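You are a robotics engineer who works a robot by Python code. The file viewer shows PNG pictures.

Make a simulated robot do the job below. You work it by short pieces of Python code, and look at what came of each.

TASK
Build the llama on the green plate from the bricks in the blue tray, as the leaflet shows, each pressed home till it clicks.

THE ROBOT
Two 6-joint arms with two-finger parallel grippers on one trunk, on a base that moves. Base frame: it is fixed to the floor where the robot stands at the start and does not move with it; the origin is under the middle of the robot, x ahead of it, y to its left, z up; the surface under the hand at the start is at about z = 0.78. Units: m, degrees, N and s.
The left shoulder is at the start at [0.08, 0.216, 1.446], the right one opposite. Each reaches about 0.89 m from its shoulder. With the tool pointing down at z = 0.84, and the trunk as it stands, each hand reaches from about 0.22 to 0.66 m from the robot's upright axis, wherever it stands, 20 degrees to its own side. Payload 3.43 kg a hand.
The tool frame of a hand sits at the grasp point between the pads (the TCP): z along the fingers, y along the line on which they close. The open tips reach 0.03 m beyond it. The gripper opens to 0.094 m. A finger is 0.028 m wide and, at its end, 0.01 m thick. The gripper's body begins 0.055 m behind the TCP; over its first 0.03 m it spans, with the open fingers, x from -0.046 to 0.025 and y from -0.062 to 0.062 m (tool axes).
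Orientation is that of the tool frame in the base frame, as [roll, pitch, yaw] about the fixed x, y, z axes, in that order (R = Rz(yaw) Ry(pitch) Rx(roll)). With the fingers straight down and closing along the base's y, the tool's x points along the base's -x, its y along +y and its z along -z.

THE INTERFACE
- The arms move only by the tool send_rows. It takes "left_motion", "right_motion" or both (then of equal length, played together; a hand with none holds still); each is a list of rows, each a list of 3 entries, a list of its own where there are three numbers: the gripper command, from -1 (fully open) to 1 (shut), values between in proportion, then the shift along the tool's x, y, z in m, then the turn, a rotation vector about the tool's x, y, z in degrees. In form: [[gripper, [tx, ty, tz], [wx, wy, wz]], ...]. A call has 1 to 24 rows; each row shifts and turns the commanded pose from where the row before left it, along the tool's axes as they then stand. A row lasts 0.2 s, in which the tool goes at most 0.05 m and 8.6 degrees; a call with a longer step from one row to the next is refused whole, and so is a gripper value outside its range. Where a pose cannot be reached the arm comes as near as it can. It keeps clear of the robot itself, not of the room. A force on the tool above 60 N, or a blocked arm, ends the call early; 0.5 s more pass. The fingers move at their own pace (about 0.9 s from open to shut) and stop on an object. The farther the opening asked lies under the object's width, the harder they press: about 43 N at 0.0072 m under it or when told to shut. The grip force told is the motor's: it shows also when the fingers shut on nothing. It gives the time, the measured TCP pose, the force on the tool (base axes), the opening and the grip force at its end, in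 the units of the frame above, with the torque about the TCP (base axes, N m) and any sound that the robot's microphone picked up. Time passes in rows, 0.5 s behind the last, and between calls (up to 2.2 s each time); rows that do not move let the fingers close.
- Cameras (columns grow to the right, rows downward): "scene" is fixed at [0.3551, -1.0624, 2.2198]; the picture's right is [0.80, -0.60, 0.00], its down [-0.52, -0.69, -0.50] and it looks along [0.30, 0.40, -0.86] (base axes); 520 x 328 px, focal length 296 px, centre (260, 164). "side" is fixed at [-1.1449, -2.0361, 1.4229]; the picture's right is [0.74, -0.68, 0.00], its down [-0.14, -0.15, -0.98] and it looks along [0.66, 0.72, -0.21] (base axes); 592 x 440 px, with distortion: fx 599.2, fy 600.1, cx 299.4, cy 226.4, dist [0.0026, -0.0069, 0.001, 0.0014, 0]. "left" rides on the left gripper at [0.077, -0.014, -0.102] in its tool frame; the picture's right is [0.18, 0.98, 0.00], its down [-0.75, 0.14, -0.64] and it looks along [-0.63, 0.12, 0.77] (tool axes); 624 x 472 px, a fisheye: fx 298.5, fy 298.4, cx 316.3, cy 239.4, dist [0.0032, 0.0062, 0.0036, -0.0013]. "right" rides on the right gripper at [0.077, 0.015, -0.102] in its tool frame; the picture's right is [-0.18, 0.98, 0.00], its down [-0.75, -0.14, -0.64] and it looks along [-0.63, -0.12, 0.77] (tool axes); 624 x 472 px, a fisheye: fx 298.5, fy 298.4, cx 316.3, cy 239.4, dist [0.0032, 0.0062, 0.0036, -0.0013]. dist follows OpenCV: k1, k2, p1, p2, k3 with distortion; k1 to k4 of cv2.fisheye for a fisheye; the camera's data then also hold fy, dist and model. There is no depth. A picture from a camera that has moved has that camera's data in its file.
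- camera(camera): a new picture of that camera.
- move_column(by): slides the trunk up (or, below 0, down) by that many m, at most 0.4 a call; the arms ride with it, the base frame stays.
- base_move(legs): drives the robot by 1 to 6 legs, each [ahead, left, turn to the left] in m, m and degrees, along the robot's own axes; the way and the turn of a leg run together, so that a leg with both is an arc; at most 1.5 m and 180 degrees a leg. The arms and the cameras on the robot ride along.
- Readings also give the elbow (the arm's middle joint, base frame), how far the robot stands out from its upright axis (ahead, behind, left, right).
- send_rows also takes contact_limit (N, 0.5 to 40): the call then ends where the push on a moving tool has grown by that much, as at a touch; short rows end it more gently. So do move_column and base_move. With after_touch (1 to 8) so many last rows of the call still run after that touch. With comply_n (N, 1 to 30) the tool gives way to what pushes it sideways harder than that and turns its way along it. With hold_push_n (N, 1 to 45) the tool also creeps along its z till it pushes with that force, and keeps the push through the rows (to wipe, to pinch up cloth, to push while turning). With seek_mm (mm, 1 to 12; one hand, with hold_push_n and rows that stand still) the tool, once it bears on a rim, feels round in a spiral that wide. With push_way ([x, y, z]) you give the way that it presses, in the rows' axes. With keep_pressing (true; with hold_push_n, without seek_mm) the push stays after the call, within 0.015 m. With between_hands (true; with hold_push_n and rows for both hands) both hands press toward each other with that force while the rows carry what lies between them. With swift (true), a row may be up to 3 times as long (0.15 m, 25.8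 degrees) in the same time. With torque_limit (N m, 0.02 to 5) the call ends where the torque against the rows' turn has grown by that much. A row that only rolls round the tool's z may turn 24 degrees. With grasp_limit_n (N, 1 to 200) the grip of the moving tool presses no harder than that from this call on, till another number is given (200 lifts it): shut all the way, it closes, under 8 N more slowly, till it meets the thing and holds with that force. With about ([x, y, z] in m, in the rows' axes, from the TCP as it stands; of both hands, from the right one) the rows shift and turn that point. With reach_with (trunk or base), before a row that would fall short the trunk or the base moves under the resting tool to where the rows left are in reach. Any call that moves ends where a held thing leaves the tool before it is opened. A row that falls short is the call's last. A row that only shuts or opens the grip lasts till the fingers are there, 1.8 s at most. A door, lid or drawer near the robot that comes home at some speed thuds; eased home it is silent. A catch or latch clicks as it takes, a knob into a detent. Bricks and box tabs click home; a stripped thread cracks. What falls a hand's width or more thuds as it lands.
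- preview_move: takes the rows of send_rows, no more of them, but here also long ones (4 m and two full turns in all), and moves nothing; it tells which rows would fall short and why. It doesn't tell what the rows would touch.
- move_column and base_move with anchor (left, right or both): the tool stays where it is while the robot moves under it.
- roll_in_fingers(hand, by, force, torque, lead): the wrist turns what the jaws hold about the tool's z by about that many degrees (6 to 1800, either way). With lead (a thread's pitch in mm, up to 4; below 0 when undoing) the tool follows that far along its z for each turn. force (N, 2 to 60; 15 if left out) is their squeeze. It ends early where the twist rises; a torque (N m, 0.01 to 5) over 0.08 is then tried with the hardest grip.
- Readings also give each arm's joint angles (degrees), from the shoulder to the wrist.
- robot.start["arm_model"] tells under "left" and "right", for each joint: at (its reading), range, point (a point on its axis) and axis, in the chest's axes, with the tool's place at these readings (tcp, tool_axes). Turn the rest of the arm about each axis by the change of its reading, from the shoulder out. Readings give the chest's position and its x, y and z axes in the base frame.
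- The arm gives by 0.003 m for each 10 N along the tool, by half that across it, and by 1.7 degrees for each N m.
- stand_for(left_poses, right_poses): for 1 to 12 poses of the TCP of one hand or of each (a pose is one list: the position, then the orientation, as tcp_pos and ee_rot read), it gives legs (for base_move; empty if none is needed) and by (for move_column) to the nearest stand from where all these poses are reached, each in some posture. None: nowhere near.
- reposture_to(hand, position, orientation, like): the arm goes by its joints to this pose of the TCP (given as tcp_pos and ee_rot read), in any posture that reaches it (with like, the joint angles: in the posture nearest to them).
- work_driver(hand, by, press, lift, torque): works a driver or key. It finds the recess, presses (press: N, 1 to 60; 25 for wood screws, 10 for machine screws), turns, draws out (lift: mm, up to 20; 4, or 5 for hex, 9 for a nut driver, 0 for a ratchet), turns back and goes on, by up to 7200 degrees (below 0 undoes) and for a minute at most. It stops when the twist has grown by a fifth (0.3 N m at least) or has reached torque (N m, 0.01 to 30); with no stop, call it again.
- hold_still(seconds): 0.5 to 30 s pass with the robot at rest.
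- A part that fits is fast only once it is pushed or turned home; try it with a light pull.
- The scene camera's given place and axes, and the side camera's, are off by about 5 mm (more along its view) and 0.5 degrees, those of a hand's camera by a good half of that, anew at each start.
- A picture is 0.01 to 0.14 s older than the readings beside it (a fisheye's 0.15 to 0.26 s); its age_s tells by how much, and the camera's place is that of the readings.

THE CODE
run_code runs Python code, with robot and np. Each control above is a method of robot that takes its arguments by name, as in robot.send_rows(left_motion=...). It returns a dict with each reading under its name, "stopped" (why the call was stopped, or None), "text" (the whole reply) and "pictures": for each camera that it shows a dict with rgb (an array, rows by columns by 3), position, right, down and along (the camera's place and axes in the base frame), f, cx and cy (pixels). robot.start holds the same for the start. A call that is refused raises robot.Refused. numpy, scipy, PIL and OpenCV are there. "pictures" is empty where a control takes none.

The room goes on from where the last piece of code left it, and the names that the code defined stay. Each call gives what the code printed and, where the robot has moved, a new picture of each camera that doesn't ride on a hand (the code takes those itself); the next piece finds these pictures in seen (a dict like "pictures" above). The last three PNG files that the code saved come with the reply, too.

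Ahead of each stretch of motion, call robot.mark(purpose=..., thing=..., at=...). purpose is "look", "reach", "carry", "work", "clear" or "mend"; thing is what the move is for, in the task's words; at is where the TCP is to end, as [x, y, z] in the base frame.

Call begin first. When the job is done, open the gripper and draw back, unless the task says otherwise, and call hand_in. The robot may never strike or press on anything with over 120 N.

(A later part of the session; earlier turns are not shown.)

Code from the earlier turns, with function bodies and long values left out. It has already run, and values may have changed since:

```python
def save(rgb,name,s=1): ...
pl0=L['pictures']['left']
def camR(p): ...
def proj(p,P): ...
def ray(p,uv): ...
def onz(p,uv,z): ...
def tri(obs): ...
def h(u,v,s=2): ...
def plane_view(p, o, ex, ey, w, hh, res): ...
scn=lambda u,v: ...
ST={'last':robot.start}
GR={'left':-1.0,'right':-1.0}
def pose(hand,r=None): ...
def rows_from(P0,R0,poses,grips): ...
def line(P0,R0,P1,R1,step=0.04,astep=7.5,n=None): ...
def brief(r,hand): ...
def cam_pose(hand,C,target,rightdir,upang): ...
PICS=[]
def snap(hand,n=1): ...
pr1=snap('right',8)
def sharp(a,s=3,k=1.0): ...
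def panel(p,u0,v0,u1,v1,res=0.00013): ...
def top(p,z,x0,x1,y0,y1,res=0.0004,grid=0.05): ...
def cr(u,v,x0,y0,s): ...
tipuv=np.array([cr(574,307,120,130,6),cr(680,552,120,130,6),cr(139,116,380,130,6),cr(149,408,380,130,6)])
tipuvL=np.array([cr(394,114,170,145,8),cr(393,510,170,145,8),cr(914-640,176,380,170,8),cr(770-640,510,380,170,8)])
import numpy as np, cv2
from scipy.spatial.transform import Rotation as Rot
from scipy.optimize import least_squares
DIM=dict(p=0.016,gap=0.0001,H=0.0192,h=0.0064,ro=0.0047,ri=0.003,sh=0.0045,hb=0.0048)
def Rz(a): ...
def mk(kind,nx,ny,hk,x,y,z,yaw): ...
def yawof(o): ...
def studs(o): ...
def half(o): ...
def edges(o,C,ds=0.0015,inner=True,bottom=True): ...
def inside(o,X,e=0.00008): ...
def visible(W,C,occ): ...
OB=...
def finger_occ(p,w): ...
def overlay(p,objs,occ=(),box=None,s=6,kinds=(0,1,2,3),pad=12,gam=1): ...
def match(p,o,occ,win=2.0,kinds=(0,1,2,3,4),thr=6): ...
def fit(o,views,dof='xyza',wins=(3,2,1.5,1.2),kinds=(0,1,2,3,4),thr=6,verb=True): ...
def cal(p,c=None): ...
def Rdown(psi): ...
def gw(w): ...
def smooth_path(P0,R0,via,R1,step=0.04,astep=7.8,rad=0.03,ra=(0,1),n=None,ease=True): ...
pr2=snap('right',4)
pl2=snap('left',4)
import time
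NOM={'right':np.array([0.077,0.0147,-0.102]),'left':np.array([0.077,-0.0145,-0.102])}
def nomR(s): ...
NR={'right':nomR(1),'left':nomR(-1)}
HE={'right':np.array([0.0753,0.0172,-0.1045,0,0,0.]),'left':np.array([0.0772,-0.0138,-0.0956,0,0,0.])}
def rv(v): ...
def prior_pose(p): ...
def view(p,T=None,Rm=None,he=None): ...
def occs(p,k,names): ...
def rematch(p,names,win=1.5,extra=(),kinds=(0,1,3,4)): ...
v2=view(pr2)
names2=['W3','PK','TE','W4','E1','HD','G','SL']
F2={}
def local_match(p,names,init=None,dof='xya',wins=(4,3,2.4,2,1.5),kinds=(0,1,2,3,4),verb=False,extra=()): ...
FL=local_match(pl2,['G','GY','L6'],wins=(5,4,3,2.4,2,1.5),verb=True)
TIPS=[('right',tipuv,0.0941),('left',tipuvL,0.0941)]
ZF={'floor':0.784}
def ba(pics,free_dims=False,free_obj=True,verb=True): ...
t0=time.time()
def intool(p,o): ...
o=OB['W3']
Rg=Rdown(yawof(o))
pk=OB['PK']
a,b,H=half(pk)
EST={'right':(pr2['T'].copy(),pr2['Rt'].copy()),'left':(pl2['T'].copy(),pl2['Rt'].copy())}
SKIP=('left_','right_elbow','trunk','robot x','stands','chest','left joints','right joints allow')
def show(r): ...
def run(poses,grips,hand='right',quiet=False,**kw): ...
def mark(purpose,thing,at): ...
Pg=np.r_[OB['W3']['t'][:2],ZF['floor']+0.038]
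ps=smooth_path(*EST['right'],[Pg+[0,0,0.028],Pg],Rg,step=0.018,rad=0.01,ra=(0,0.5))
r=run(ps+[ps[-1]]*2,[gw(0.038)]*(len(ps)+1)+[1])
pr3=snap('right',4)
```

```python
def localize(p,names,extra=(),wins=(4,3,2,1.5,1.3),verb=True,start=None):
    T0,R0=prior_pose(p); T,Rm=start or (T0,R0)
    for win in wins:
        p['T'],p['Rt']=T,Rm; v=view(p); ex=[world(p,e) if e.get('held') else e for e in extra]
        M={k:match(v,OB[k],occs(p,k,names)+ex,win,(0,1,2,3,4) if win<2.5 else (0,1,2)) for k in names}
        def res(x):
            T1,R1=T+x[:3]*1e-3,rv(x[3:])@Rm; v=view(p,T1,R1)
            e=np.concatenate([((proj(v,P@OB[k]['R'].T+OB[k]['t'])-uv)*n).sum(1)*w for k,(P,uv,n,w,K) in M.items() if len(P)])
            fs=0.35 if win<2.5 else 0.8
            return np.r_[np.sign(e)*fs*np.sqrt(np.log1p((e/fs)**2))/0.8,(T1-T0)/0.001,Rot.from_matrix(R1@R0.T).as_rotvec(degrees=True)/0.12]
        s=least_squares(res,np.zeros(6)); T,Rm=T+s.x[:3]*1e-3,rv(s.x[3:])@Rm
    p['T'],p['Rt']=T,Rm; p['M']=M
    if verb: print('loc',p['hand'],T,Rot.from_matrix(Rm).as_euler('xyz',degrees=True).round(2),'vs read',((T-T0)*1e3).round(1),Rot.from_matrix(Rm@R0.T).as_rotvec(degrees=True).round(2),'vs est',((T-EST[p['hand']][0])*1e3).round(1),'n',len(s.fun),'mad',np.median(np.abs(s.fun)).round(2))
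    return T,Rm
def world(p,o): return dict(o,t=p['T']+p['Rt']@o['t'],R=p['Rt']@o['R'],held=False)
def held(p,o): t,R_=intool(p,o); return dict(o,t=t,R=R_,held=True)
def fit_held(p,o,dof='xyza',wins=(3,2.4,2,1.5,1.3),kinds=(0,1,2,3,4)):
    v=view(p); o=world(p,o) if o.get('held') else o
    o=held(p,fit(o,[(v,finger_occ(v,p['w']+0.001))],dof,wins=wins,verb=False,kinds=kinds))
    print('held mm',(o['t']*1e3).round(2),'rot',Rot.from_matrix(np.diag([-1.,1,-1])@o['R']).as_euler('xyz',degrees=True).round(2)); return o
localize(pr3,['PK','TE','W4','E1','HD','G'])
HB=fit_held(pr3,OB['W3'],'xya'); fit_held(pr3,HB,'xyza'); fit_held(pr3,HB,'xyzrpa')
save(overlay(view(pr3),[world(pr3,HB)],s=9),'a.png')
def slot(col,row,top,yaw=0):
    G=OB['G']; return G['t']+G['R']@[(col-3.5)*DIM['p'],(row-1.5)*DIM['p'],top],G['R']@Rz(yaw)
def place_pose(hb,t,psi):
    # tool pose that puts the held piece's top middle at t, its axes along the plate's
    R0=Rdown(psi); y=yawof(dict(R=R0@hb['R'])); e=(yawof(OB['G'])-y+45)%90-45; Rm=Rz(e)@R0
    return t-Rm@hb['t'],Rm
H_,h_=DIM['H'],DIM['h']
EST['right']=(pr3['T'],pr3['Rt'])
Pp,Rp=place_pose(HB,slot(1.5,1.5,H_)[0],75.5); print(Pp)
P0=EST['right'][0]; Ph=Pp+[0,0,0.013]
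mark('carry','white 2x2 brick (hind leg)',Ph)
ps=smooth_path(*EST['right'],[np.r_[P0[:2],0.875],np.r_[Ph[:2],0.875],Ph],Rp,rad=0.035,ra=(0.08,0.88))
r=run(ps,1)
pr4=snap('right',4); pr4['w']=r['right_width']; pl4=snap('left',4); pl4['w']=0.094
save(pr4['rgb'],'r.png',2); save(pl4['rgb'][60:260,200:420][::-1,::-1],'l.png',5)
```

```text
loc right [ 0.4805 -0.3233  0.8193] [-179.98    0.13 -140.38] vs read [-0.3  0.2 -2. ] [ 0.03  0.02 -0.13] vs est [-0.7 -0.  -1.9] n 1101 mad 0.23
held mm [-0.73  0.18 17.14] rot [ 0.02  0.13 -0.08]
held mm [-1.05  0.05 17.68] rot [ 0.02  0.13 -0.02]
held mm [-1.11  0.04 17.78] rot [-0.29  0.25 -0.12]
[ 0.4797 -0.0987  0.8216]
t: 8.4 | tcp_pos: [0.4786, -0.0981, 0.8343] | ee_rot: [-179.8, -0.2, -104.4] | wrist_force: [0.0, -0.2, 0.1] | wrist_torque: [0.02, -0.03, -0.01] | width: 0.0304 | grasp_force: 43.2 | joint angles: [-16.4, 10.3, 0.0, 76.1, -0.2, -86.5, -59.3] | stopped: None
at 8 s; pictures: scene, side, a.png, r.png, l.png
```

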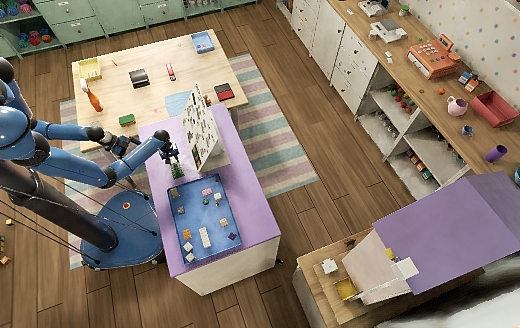

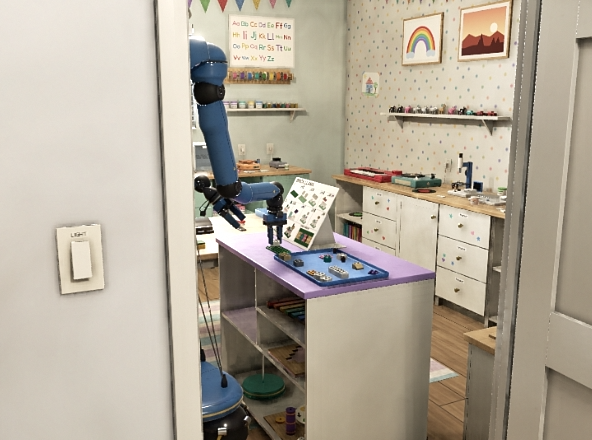

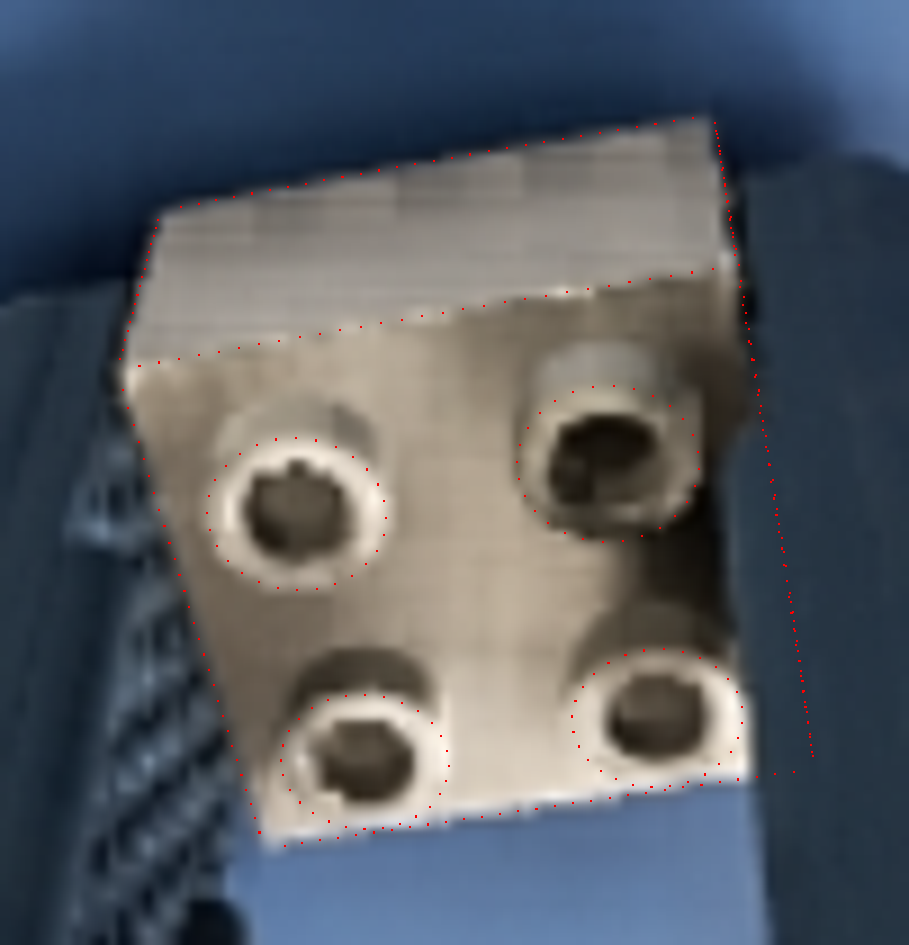

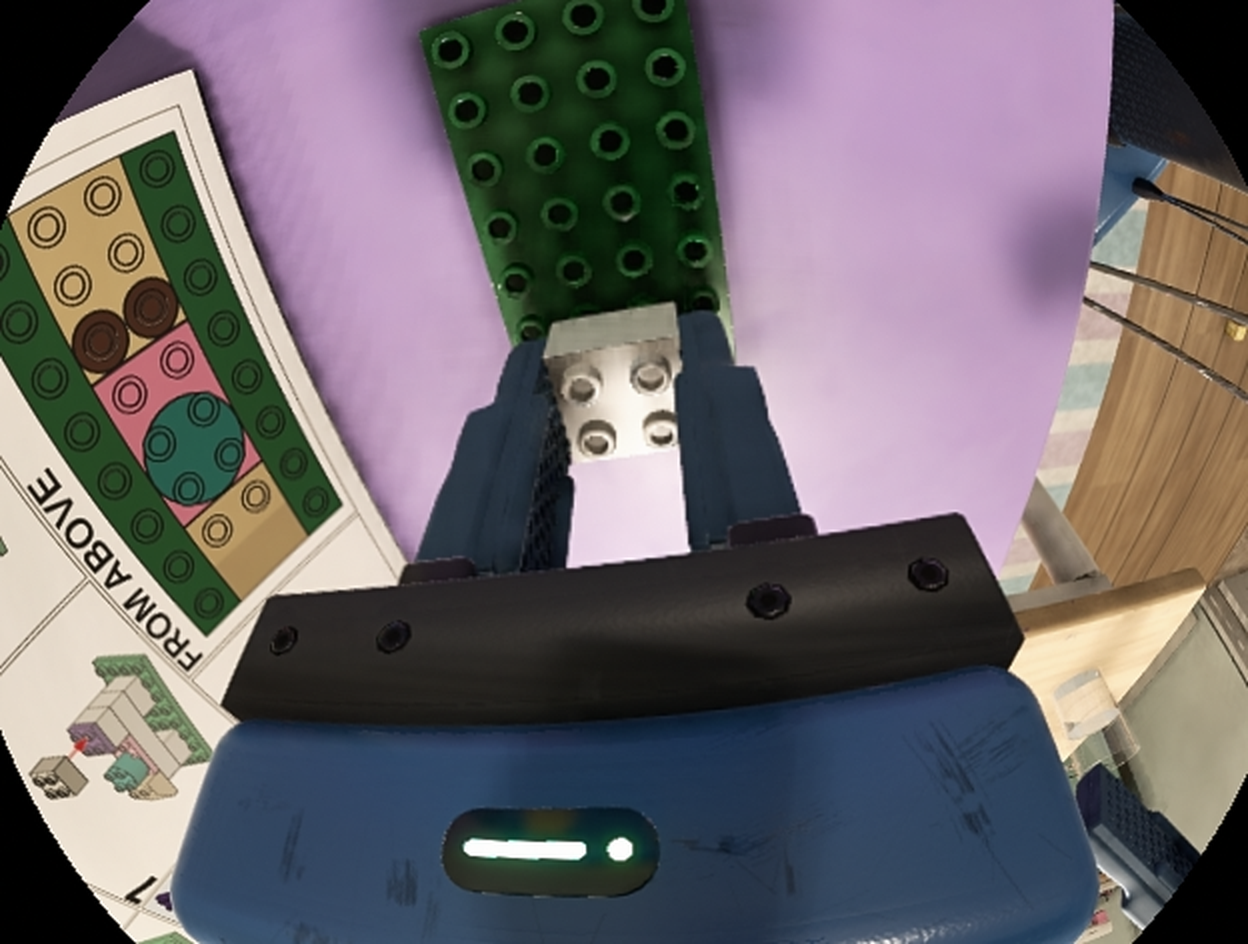

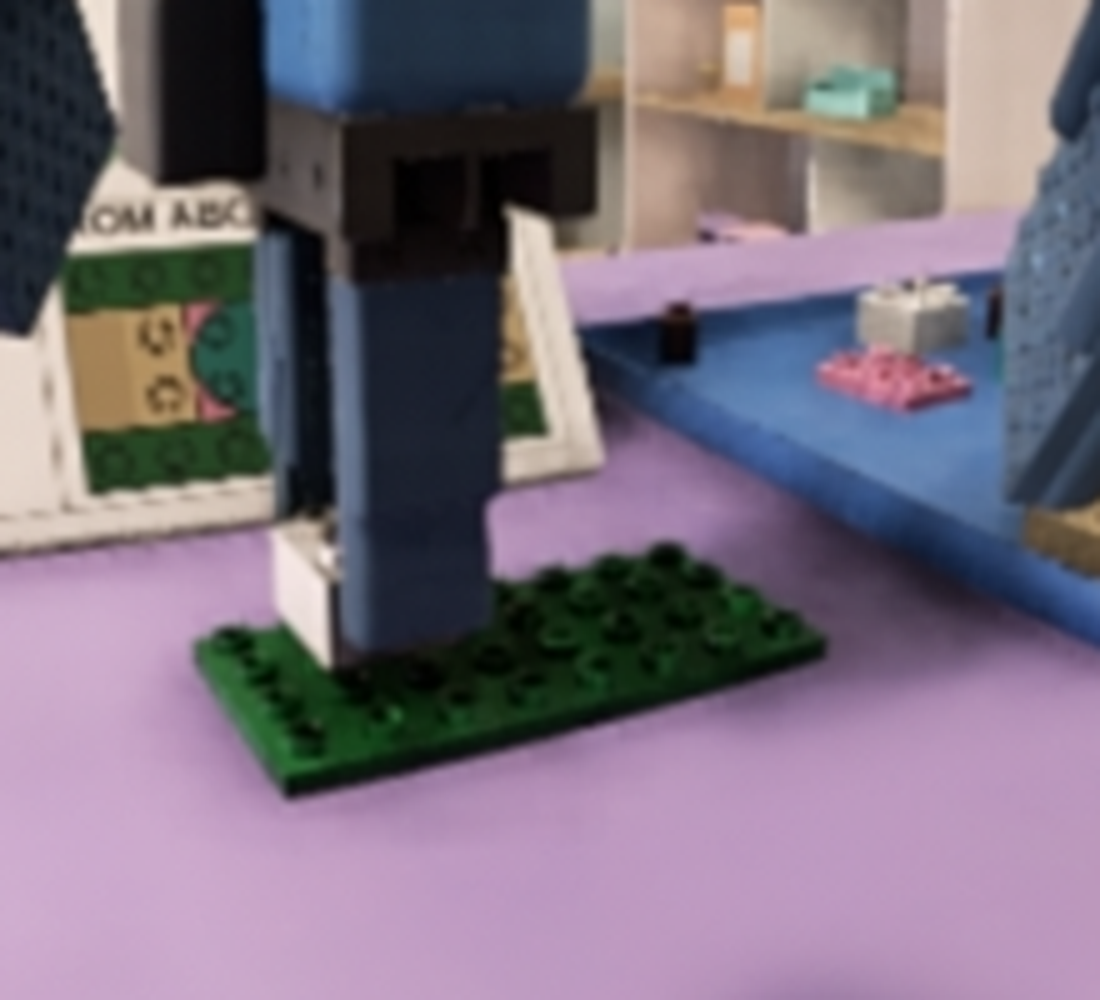

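```python
rr_=robot.camera(camera='right'); print({k:v for k,v in rr_.items() if k!='pictures'})
pr5=snap('right',4); pr5['w']=0.0304; pl5=snap('left',4); pl5['w']=0.094
print(pr4['position'],pr5['position'],pl2['position'],pl5['position'])
for p in (pr4,pr5):
    localize(p,['G'],extra=[HB]); hb=fit_held(p,HB,'xyza'); fit_held(p,hb,'xyzrpa')
localize(pl5,['G','GY','L6'],extra=[world(pr5,hb)]+finger_occ(view(pr5),0.0304),start=(pl2['T'],pl2['Rt']))
save(overlay(view(pr5),[OB['G'],world(pr5,hb)],finger_occ(view(pr5),0.031),s=5,gam=0.7),'a.png')
save(overlay(view(pl5),[OB['G'],world(pr5,hb)],s=9,gam=0.7)[::-1,::-1],'b.png')
def inplate(o):
    G=OB['G']; q=G['R'].T@(o['t']-G['t']); return q,Rot.from_matrix(G['R'].T@o['R']).as_euler('xyz',degrees=True).round(2)
print(inplate(world(pr5,hb)))
```

```text
{'stopped': None, 'text': 'taken', 'taken': ''}
[ 0.4458 -0.1698  0.9359] [ 0.4458 -0.1698  0.9359] [0.2438 0.0719 0.942 ] [0.244  0.0716 0.9422]
loc right [ 0.4791 -0.0972  0.8356] [-179.81   -0.18 -104.38] vs read [0.2 1.4 1.6] [-0.01 -0.04 -0.02] vs est [-0.7  1.5  1. ] n 717 mad 0.29
held mm [-0.84  0.08 17.39] rot [0.01 0.13 0.07]
held mm [-0.92  0.06 17.48] rot [0.73 0.44 0.47]
loc right [ 0.4791 -0.0972  0.8356] [-179.81   -0.18 -104.38] vs read [0.2 1.4 1.6] [-0.01 -0.04 -0.02] vs est [-0.7  1.5  1. ] n 717 mad 0.29
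held mm [-0.84  0.09 17.38] rot [0.01 0.13 0.07]
held mm [-0.94  0.06 17.51] rot [0.74 0.51 0.46]
loc left [ 0.3373 -0.012   0.9234] [169.88  43.17 123.22] vs read [-1.   0.6 -0.1] [0.01 0.05 0.11] vs est [-0.4 -0.5 -0.6] n 1413 mad 0.25
(array([-0.0333, -0.0009,  0.033 ]), array([  -0.18,    0.31, -179.75]))
at 8 s; pictures: a.png, b.png
```

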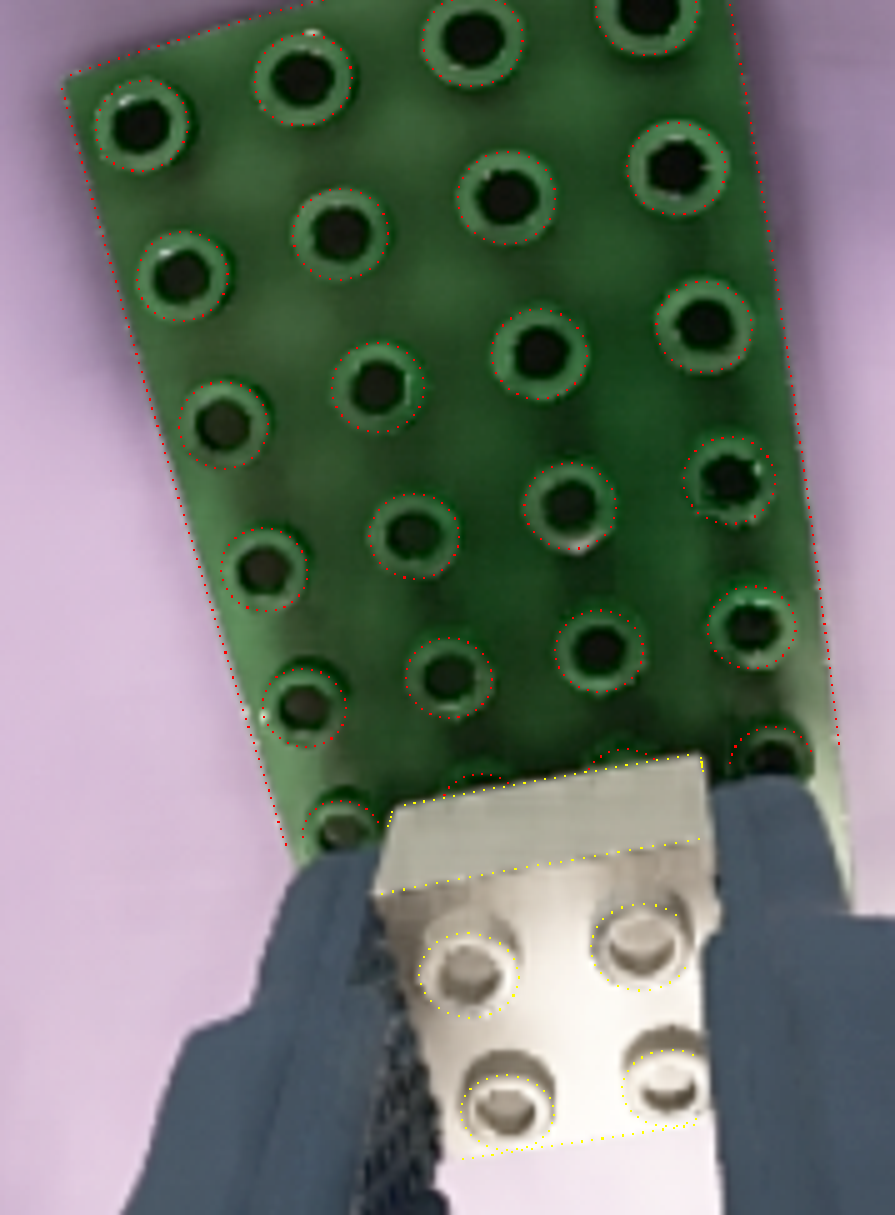

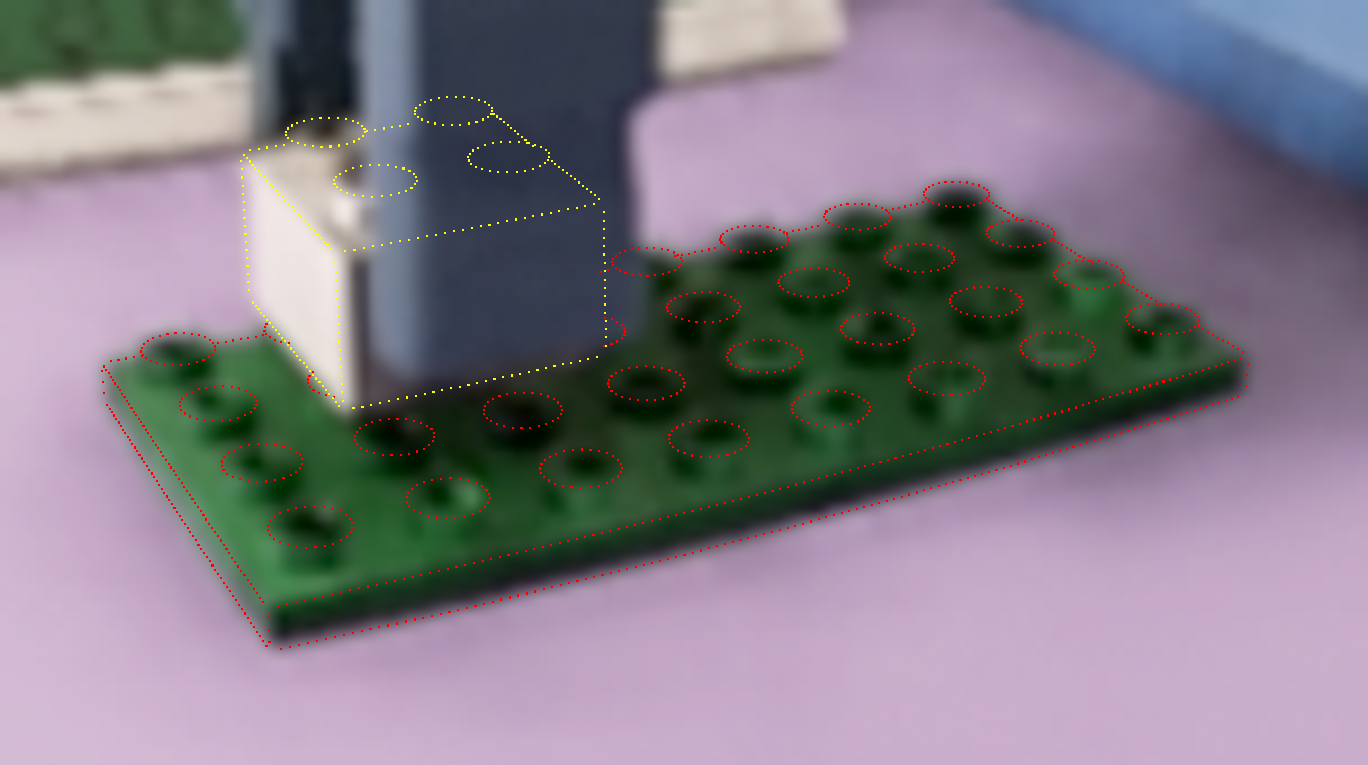

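```python
HB=hb; EST['right']=(pr5['T'],pr5['Rt'])
Pp,Rp=place_pose(HB,slot(1.5,1.5,H_)[0],75.5); Pp=Pp-0.0002*OB['G']['R'][:,0]
mark('carry','white 2x2 brick (hind leg)',Pp)
ps=[(Pp+[0,0,z],Rp) for z in (0.010,0.007,0.005,0.003,0.001,-0.001,-0.002)]
r=run(ps,1,contact_limit=5)
BUILT=[]
def look(hb=None,n=2,dof='xyza',extra_names=(),s=5):
    p=snap('right',n); p['w']=ST['last']['right_width']; q=snap('left',n); q['w']=0.094
    localize(p,['G']+BUILT+list(extra_names),extra=[hb] if hb else [])
    objs=[OB[k] for k in ['G']+BUILT]; fo=finger_occ(view(p),p['w'])
    if hb:
        hb=fit_held(p,hb,dof); q_,e=inplate(world(p,hb)); print('in plate: col %.3f row %.3f top %.2f mm'%(q_[0]/.016+3.5,q_[1]/.016+1.5,q_[2]*1e3),e); objs.append(world(p,hb))
    q['T'],q['Rt']=pl5['T'],pl5['Rt']
    a=overlay(view(p),objs,fo,s=s,gam=0.8); b=overlay(view(q),objs,fo,s=6,gam=0.8)[::-1,::-1]
    Hh=max(a.shape[0],b.shape[0]); pad=lambda x:np.pad(x,((0,Hh-x.shape[0]),(0,0),(0,0)))
    save(np.hstack([pad(a),pad(b)]),'a.png')
    return p,q,hb
p,q,hb=look(HB)
```

```text
t: 9.9 | tcp_pos: [0.481, -0.0998, 0.8275] | ee_rot: [179.7, -0.1, -104.3] | wrist_force: [-0.8, 0.3, 0.8] | wrist_torque: [0.0, -0.04, 0.02] | width: 0.0304 | grasp_force: 43.0 | joint angles: [-16.0, 10.9, 0.0, 74.2, 0.2, -85.3, -59.7] | stopped in row 5 (right hand): the force on the tool changed by as much as was asked; the commanded pose now lies on the row's line, as far along as the tool got | stopped: stopped in row 5 (right hand): the force on the tool changed by as much as was asked; the commanded pose now lies on the row's line, as far along as the tool got
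loc right [ 0.4803 -0.0997  0.8262] [ 179.72    0.01 -104.31] vs read [-0.5  0.2 -1.7] [ 0.01 -0.02 -0.01] vs est [-0.7  0.1 -1.3] n 697 mad 0.27
held mm [-0.89  0.1  17.38] rot [0.01 0.13 0.01]
in plate: col 1.541 row 1.552 top 23.58 mm [   0.29    0.12 -179.74]
at 10 s; pictures: scene, side, a.png
```

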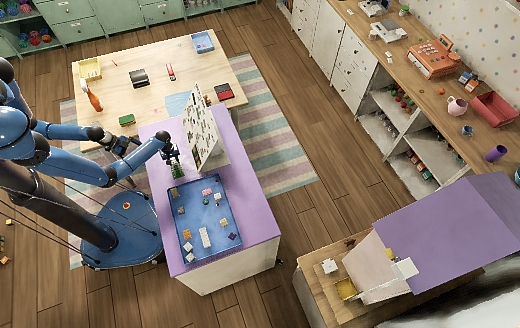

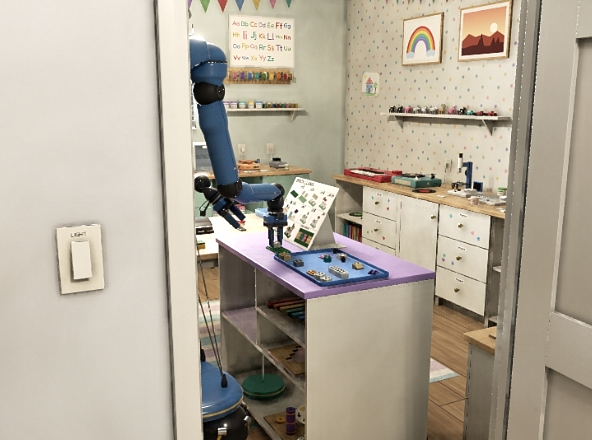

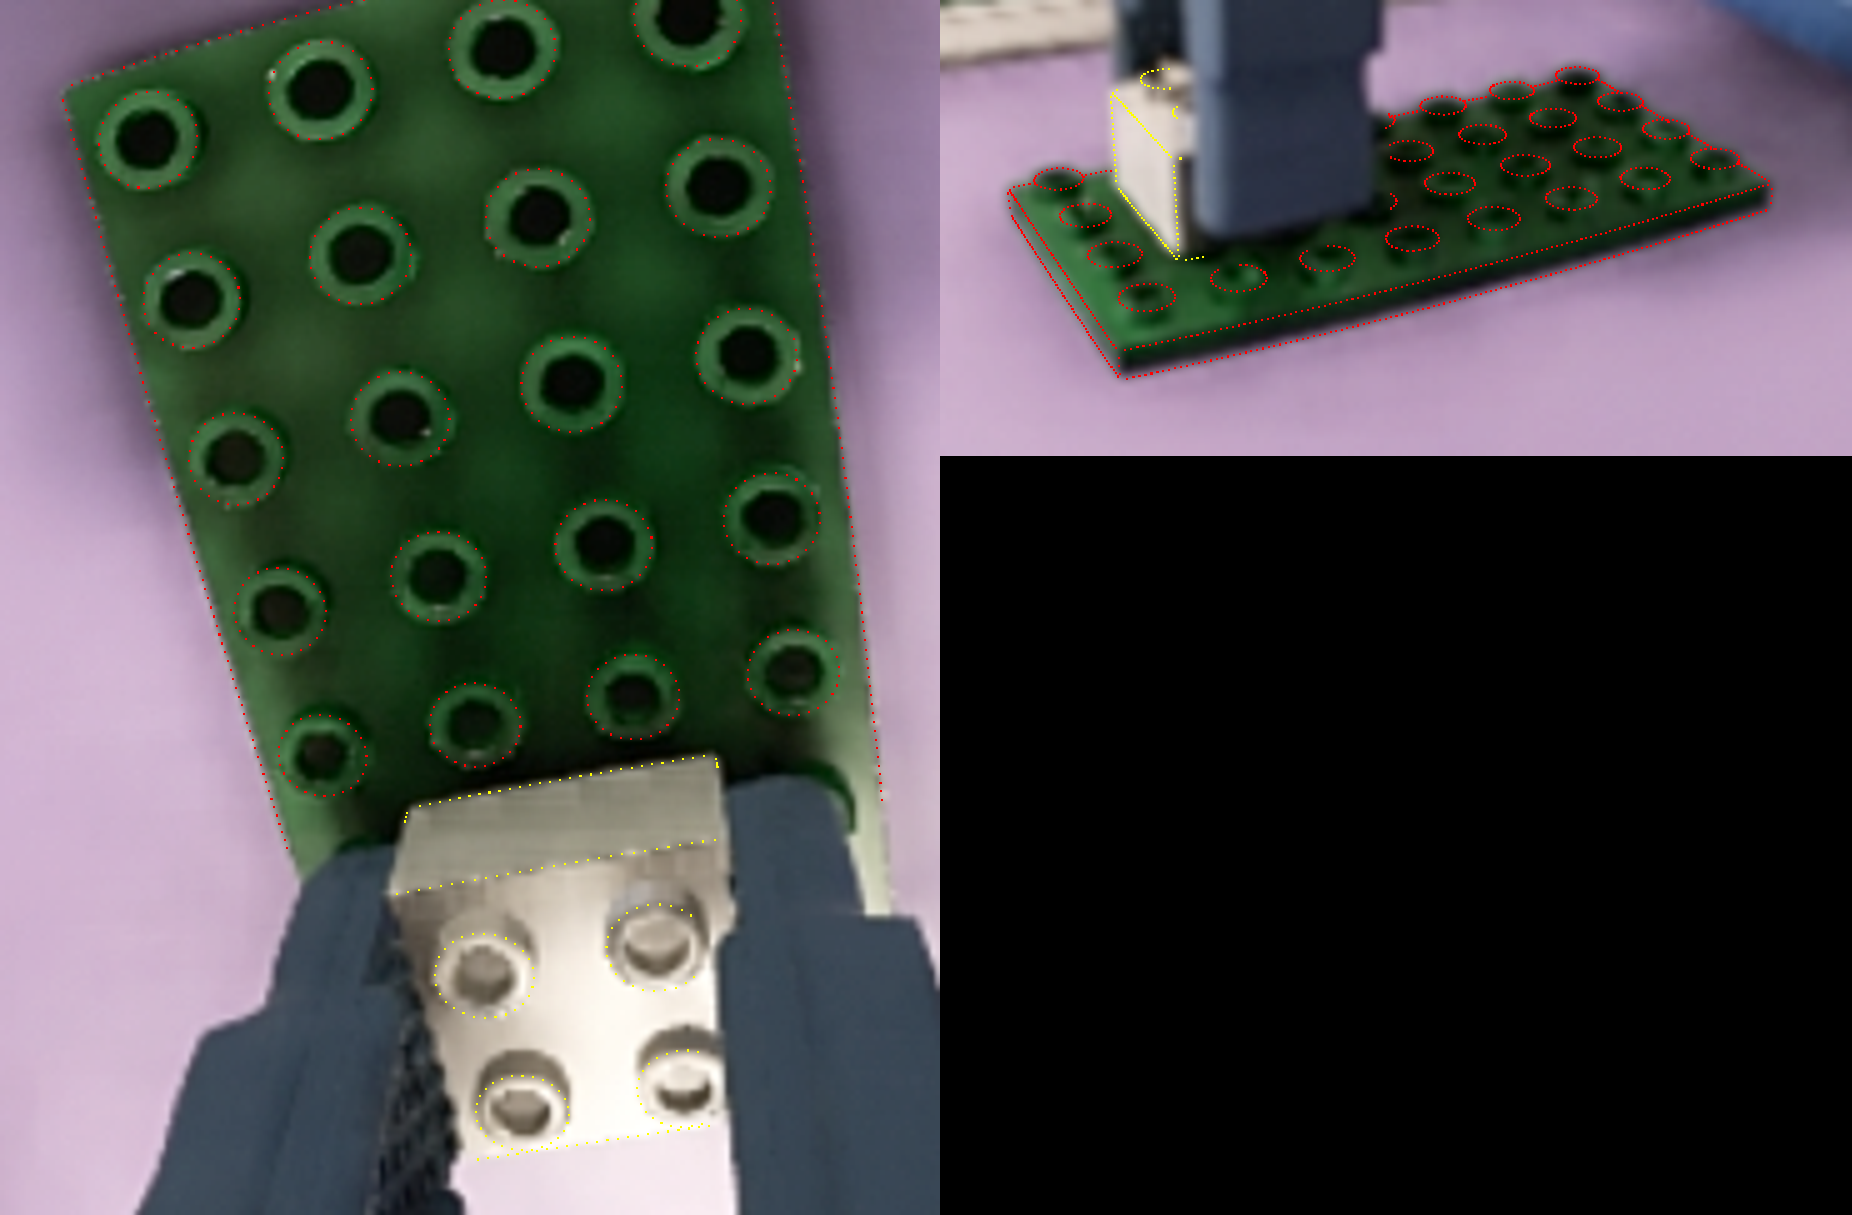

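```python
HB=hb; EST['right']=(p['T'],p['Rt'])
mark('work','white 2x2 brick (hind leg)',Pp)
r=run([EST['right']]*2,1,hold_push_n=28,seek_mm=2)
p,q,hb=look(HB)
```

```text
t: 26.8 | tcp_pos: [0.4795, -0.0995, 0.8266] | ee_rot: [179.8, -0.1, -105.6] | wrist_force: [-1.8, -2.4, 8.4] | mean force: [0.01, -0.26, 7.83] | wrist_torque: [0.01, 0.13, 0.06] | width: 0.0304 | grasp_force: 42.7 | joint angles: [-16.3, 10.8, 0.0, 74.2, 0.1, -85.2, -58.1] | the right tool went since the first touch: [-0.0018, 0.0008, -0.0001] | stopped: None
loc right [ 0.4793 -0.0997  0.8277] [ 179.8    -0.07 -105.66] vs read [ 0.  -0.4  0.6] [-0.01 -0.   -0.01] vs est [-0.2 -0.2  1.1] n 158 mad 0.28
held mm [-0.93  0.07 17.45] rot [0.01 0.13 0.08]
in plate: col 1.554 row 1.491 top 25.07 mm [  0.22   0.2  178.97]
at 27 s; pictures: scene, side, a.png
```

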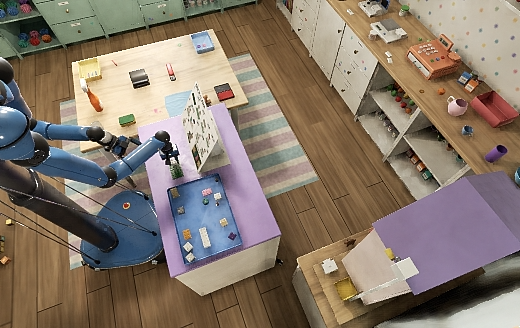

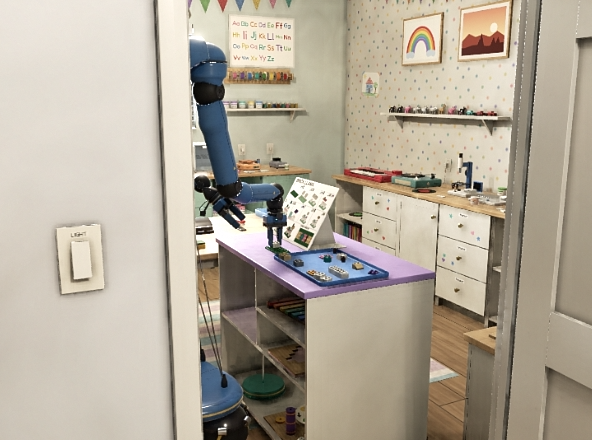

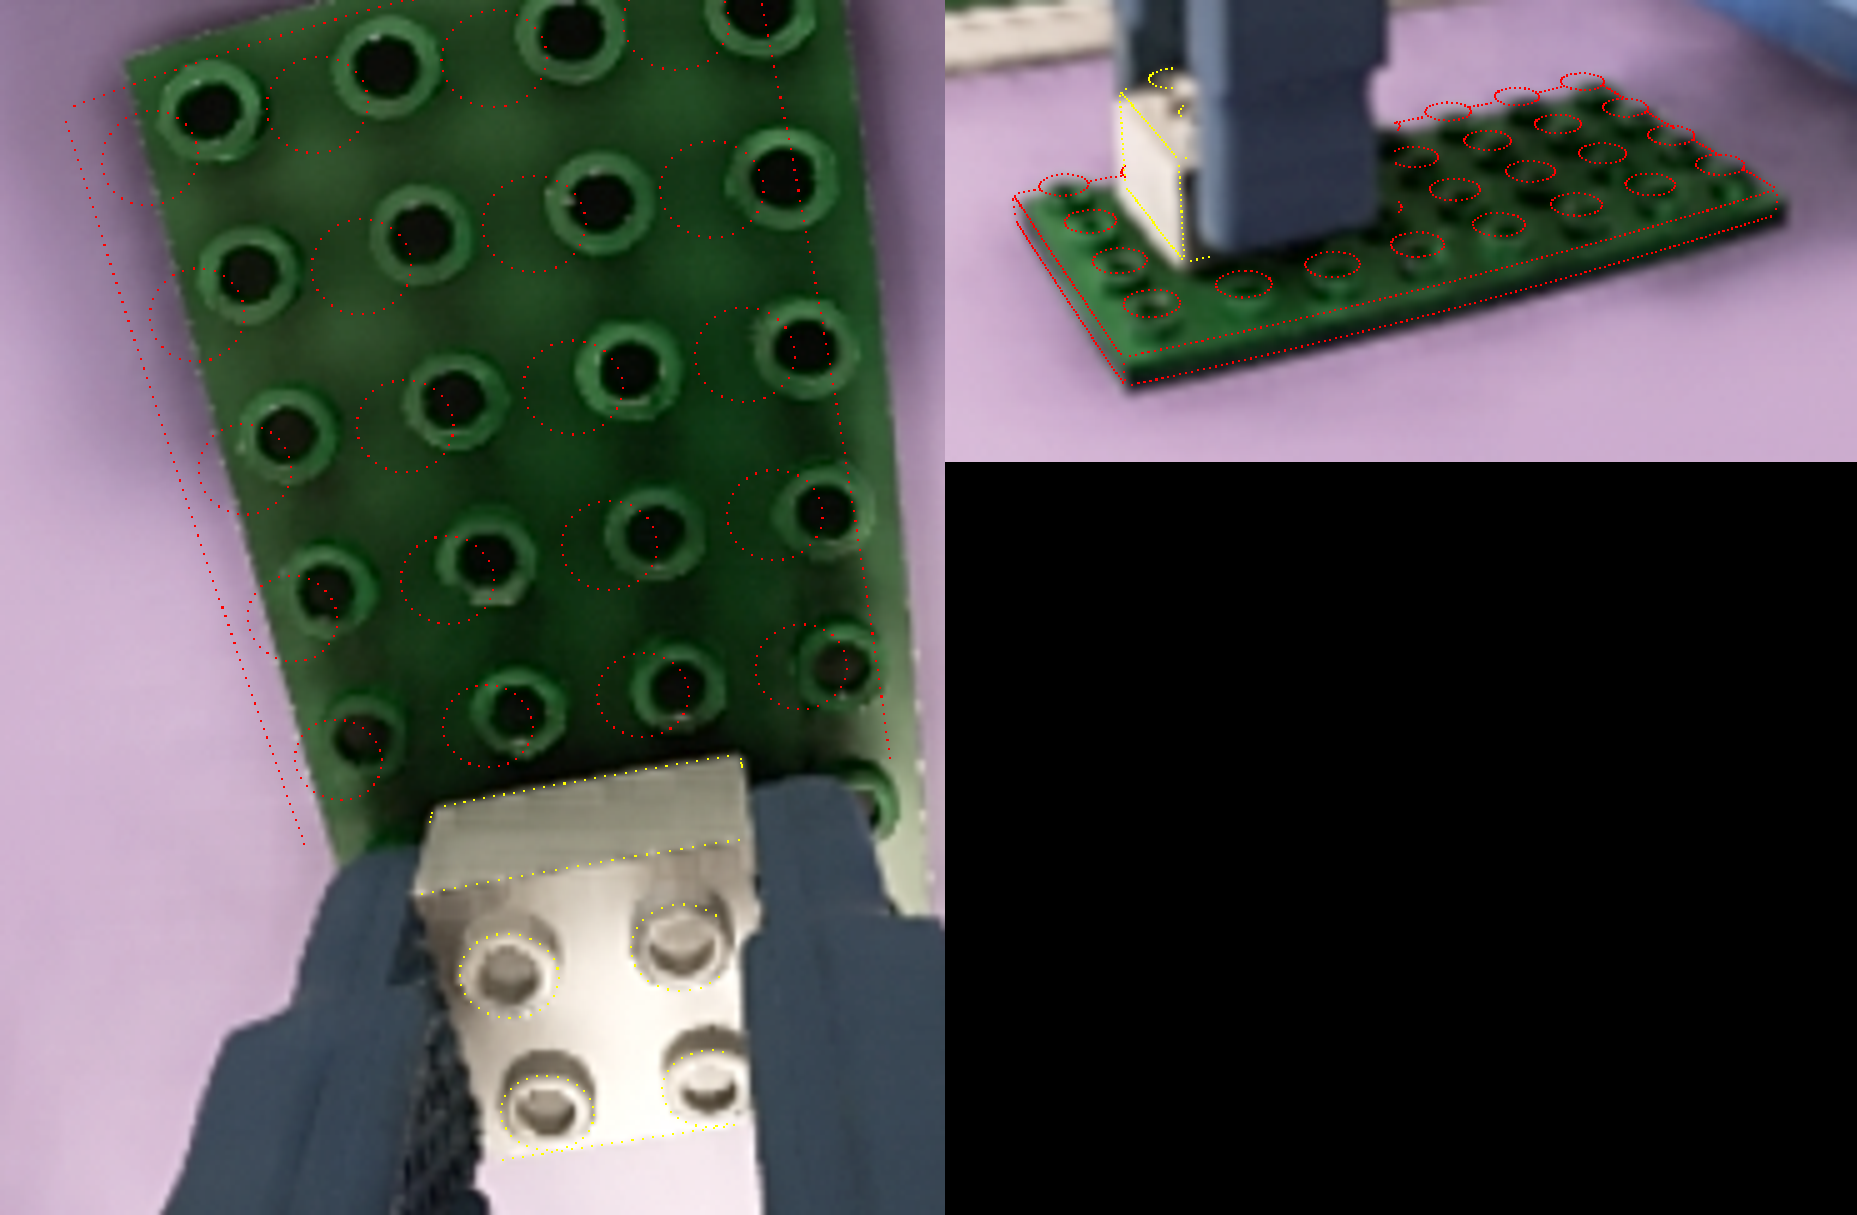

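```python
G0=dict(OB['G'])
def score(v,o,occ,kinds=(0,3,4)):
    P,uv,n,w,K=match(v,o,occ,1.0,kinds); return w.sum()
g=dict(G0); piv=slot(1.5,1.5,0)[0]; g['R']=Rz(-4.3)@G0['R']; g['t']=piv+Rz(-4.3)@(G0['t']-piv)+[-0.003,-0.001,0]
p['T'],p['Rt']=prior_pose(p); p['T'][2]=0.8262
oc=finger_occ(view(p),p['w'])+[world(p,HB)]
gl=fit(g,[(view(q),oc)],'xya',wins=(5,4,3,2,1.5))
gr=fit(gl,[(view(p),oc)],'xya',wins=(8,5,4,3,2,1.5)); gr=fit(gr,[(view(p),oc)],'xyza',wins=(2,1.5,1.3))
OB['G']=gr; q_,e=inplate(world(p,hb)); print(q_[0]/.016+3.5,q_[1]/.016+1.5,q_[2]*1e3,e)
save(overlay(view(p),[gr,world(p,hb)],oc[:-1],s=5,gam=0.7),'a.png')
save(overlay(view(q),[gl],oc,s=9,gam=0.7)[::-1,::-1],'b.png')
```

```text
t [ 0.468  -0.1275  0.7852] rpy [   0.      0.   -105.64] n 751 mad 0.2
t [ 0.4674 -0.1285  0.7852] rpy [   0.      0.   -107.41] n 681 mad 0.26
t [ 0.4674 -0.1285  0.7855] rpy [   0.      0.   -107.41] n 679 mad 0.23
1.473537196914985 1.6507731841047142 23.27678019376166 [   0.22    0.19 -178.16]
at 27 s; pictures: a.png, b.png
```

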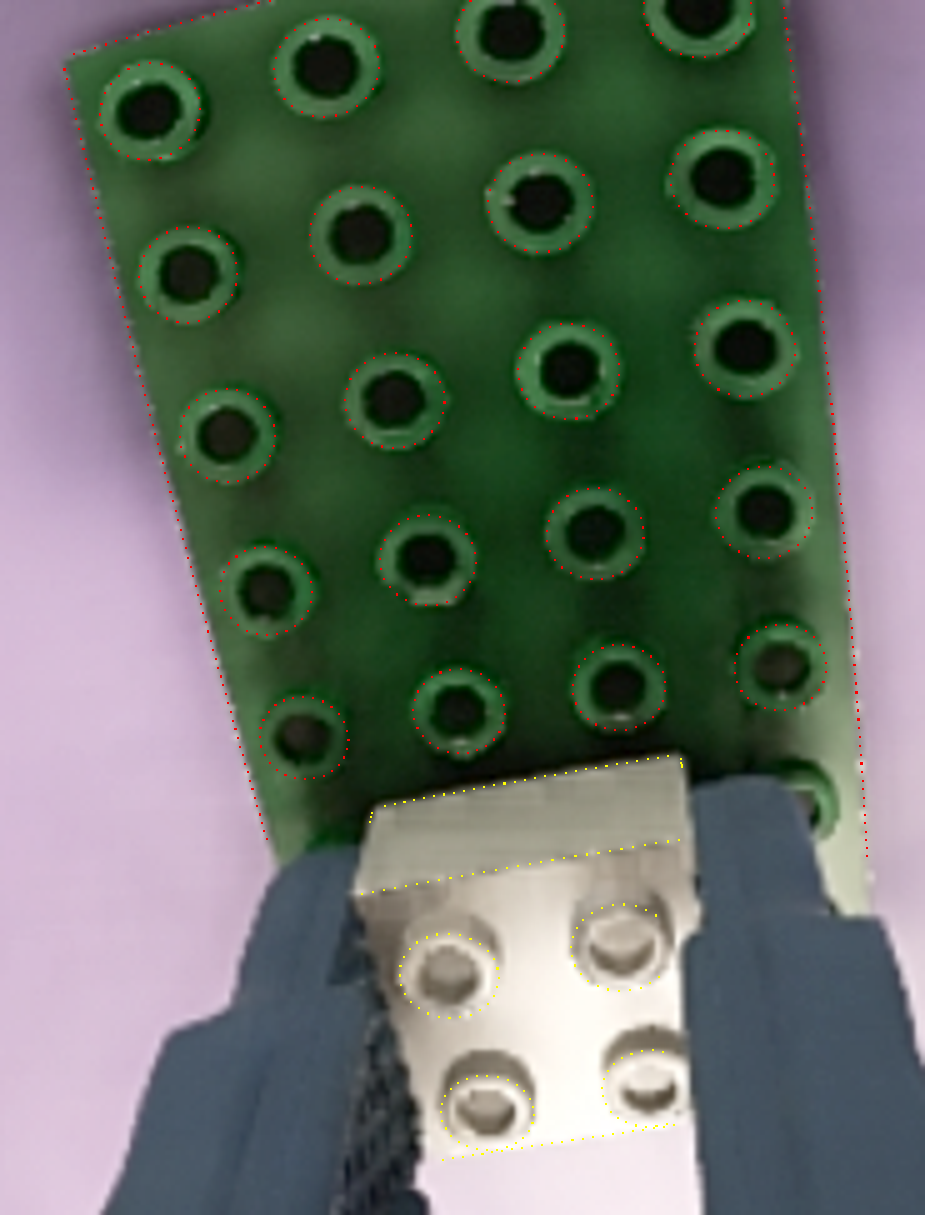

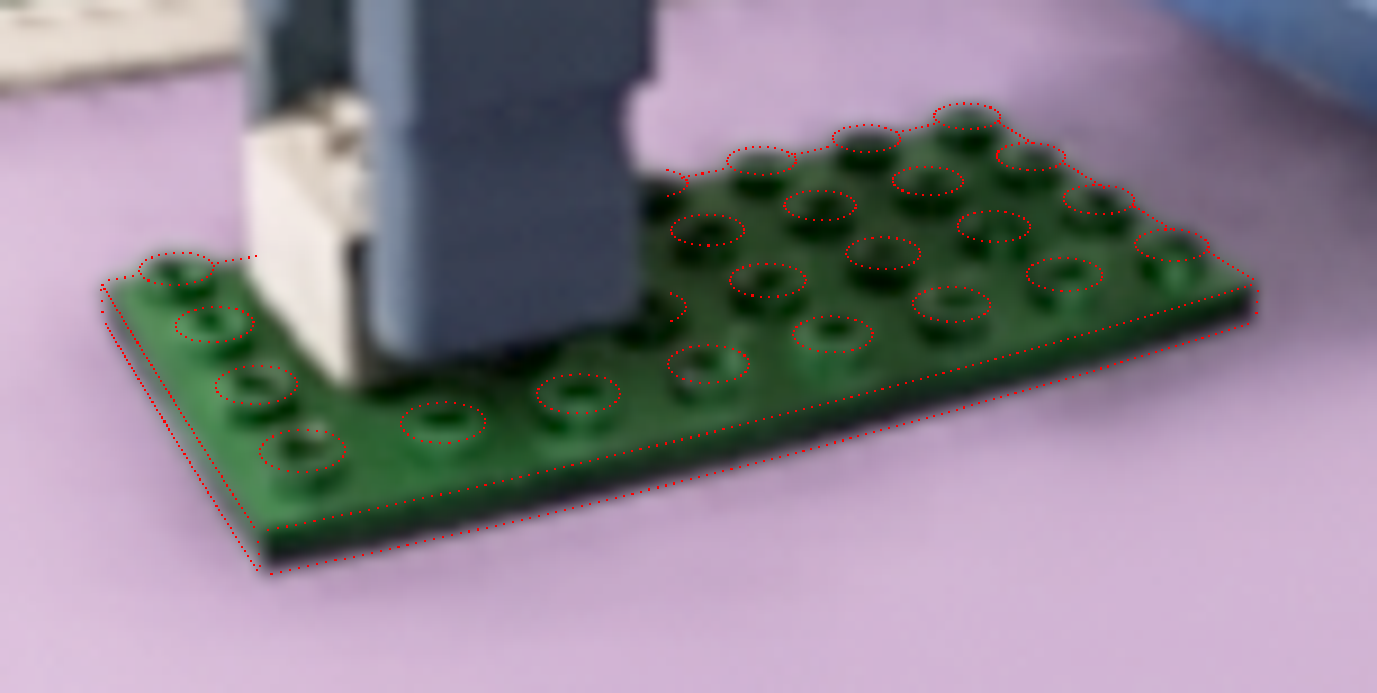

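```python
for x in [y for y in PICS if y['hand']=='right' and 'T' in y]:
    Rm=Rot.from_matrix(camR(x)@NR['right'].T); T=x['position']-Rm.as_matrix()@NOM['right']
    print('vis',x['T'],'cam-vis',((T-x['T'])*1e3).round(1),'tcp-vis',((x['tcp']-x['T'])*1e3).round(1),'Rcam',Rm.as_euler('xyz',degrees=True).round(2),'Rtcp',Rot.from_matrix(x['R']).as_euler('xyz',degrees=True).round(2),'Rvis',Rot.from_matrix(x['Rt']).as_euler('xyz',degrees=True).round(2))
def fit_group(objs,views,dof='xyza',wins=(4,3,2,1.5,1.3),verb=True):
    objs=[dict(o) for o in objs]; idx=['xyzrpa'.index(c) for c in dof]
    for win in wins:
        kinds=(0,1,2,3,4) if win<2.5 else (0,1,2,4); c=objs[0]['t'].copy(); M=[]
        for v,occ in views:
            for i,o in enumerate(objs):
                P,uv,n,w,K=match(v,o,list(occ)+[b for j,b in enumerate(objs) if j!=i],win,kinds)
                if len(P): M.append((v,P@o['R'].T+o['t']-c,uv,n,w))
        def dl(x):
            d=np.zeros(6); d[idx]=x; return d[:3]*1e-3,rv(d[3:])
        def res(x):
            t,R_=dl(x); return np.concatenate([((proj(v,P@R_.T+c+t)-uv)*n).sum(1)*w for v,P,uv,n,w in M]+[x*0.03])
        s=least_squares(res,np.zeros(len(idx)),loss='cauchy',f_scale=0.35 if win<2.5 else 0.8); t,R_=dl(s.x)
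        for o in objs: o['t'],o['R']=R_@(o['t']-c)+c+t,R_@o['R']
    if verb: print('group',objs[0]['t'],Rot.from_matrix(objs[0]['R']).as_euler('xyz',degrees=True).round(2),'n',len(s.fun),'mad',np.median(np.abs(s.fun)).round(2))
    return objs
p6=[y for y in PICS if y['hand']=='right'][-2]
for x,g in ((pr5,G0),(p6,G0),(p,gr)):
    oc=finger_occ(view(x),x['w'])+[world(x,HB)]
    g2=fit_group([g],[(view(x),oc)],'xyzrpa',wins=(2,1.5,1.3,1.3))[0]
    w_=world(x,HB); print(g2['R'].T@(w_['t']-w_['R']@[0,0,H_]-g2['t'])*1e3)
```

```text
vis [ 0.3456 -0.5255  0.9923] cam-vis [-0.2  0.3  2.9] tcp-vis [-0.3  1.  -0. ] Rcam [-179.78    0.06  179.99] Rtcp [-179.9    0.1 -180. ] Rvis [-179.9     0.19  179.88]
vis [ 0.4793 -0.3231  0.8704] cam-vis [ 0.  -0.8 -1.8] tcp-vis [-0.8 -0.2 -1.1] Rcam [ 179.91    0.07 -140.3 ] Rtcp [-179.9    0.1 -140.3] Rvis [ 179.97   -0.   -140.34]
vis [ 0.4805 -0.3233  0.8193] cam-vis [ 0.8 -1.2  1.5] tcp-vis [-0.3  0.8  2.5] Rcam [-180.      0.16 -140.2 ] Rtcp [-179.9    0.1 -140.3] Rvis [-179.98    0.13 -140.38]
vis [ 0.4791 -0.0972  0.8356] cam-vis [ 0.1 -1.9 -1.8] tcp-vis [-0.5 -0.9 -1.3] Rcam [-179.91   -0.15 -104.31] Rtcp [-179.8   -0.2 -104.4] Rvis [-179.81   -0.18 -104.38]
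vis [ 0.4791 -0.0972  0.8356] cam-vis [ 0.1 -1.9 -1.8] tcp-vis [-0.5 -0.9 -1.3] Rcam [-179.91   -0.15 -104.31] Rtcp [-179.8   -0.2 -104.4] Rvis [-179.81   -0.18 -104.38]
vis [ 0.4803 -0.0997  0.8262] cam-vis [ 0.4 -0.2  2.1] tcp-vis [ 0.7 -0.1  1.3] Rcam [ 179.71    0.08 -104.29] Rtcp [ 179.7   -0.1 -104.3] Rvis [ 179.72    0.01 -104.31]
vis [ 0.4792 -0.0992  0.8262] cam-vis [-0.3  0.3  1.5] tcp-vis [ 0.3 -0.3  0.4] Rcam [ 179.78   -0.02 -105.7 ] Rtcp [ 179.8   -0.1 -105.6] Rvis [ 179.79   -0.06 -105.65]
group [ 0.4717 -0.1289  0.7852] [  -0.6    -0.18 -104.55] n 715 mad 0.22
[-33.2495  -0.962   13.8469]
group [ 0.4717 -0.1289  0.7854] [  -0.29    0.02 -104.55] n 696 mad 0.23
[-31.3279   0.7297   4.24  ]
group [ 0.4674 -0.1286  0.7856] [  -0.6    -0.05 -107.41] n 681 mad 0.22
[-32.3282   2.2728   4.1224]
at 27 s; pictures: none, as the robot has not moved
```

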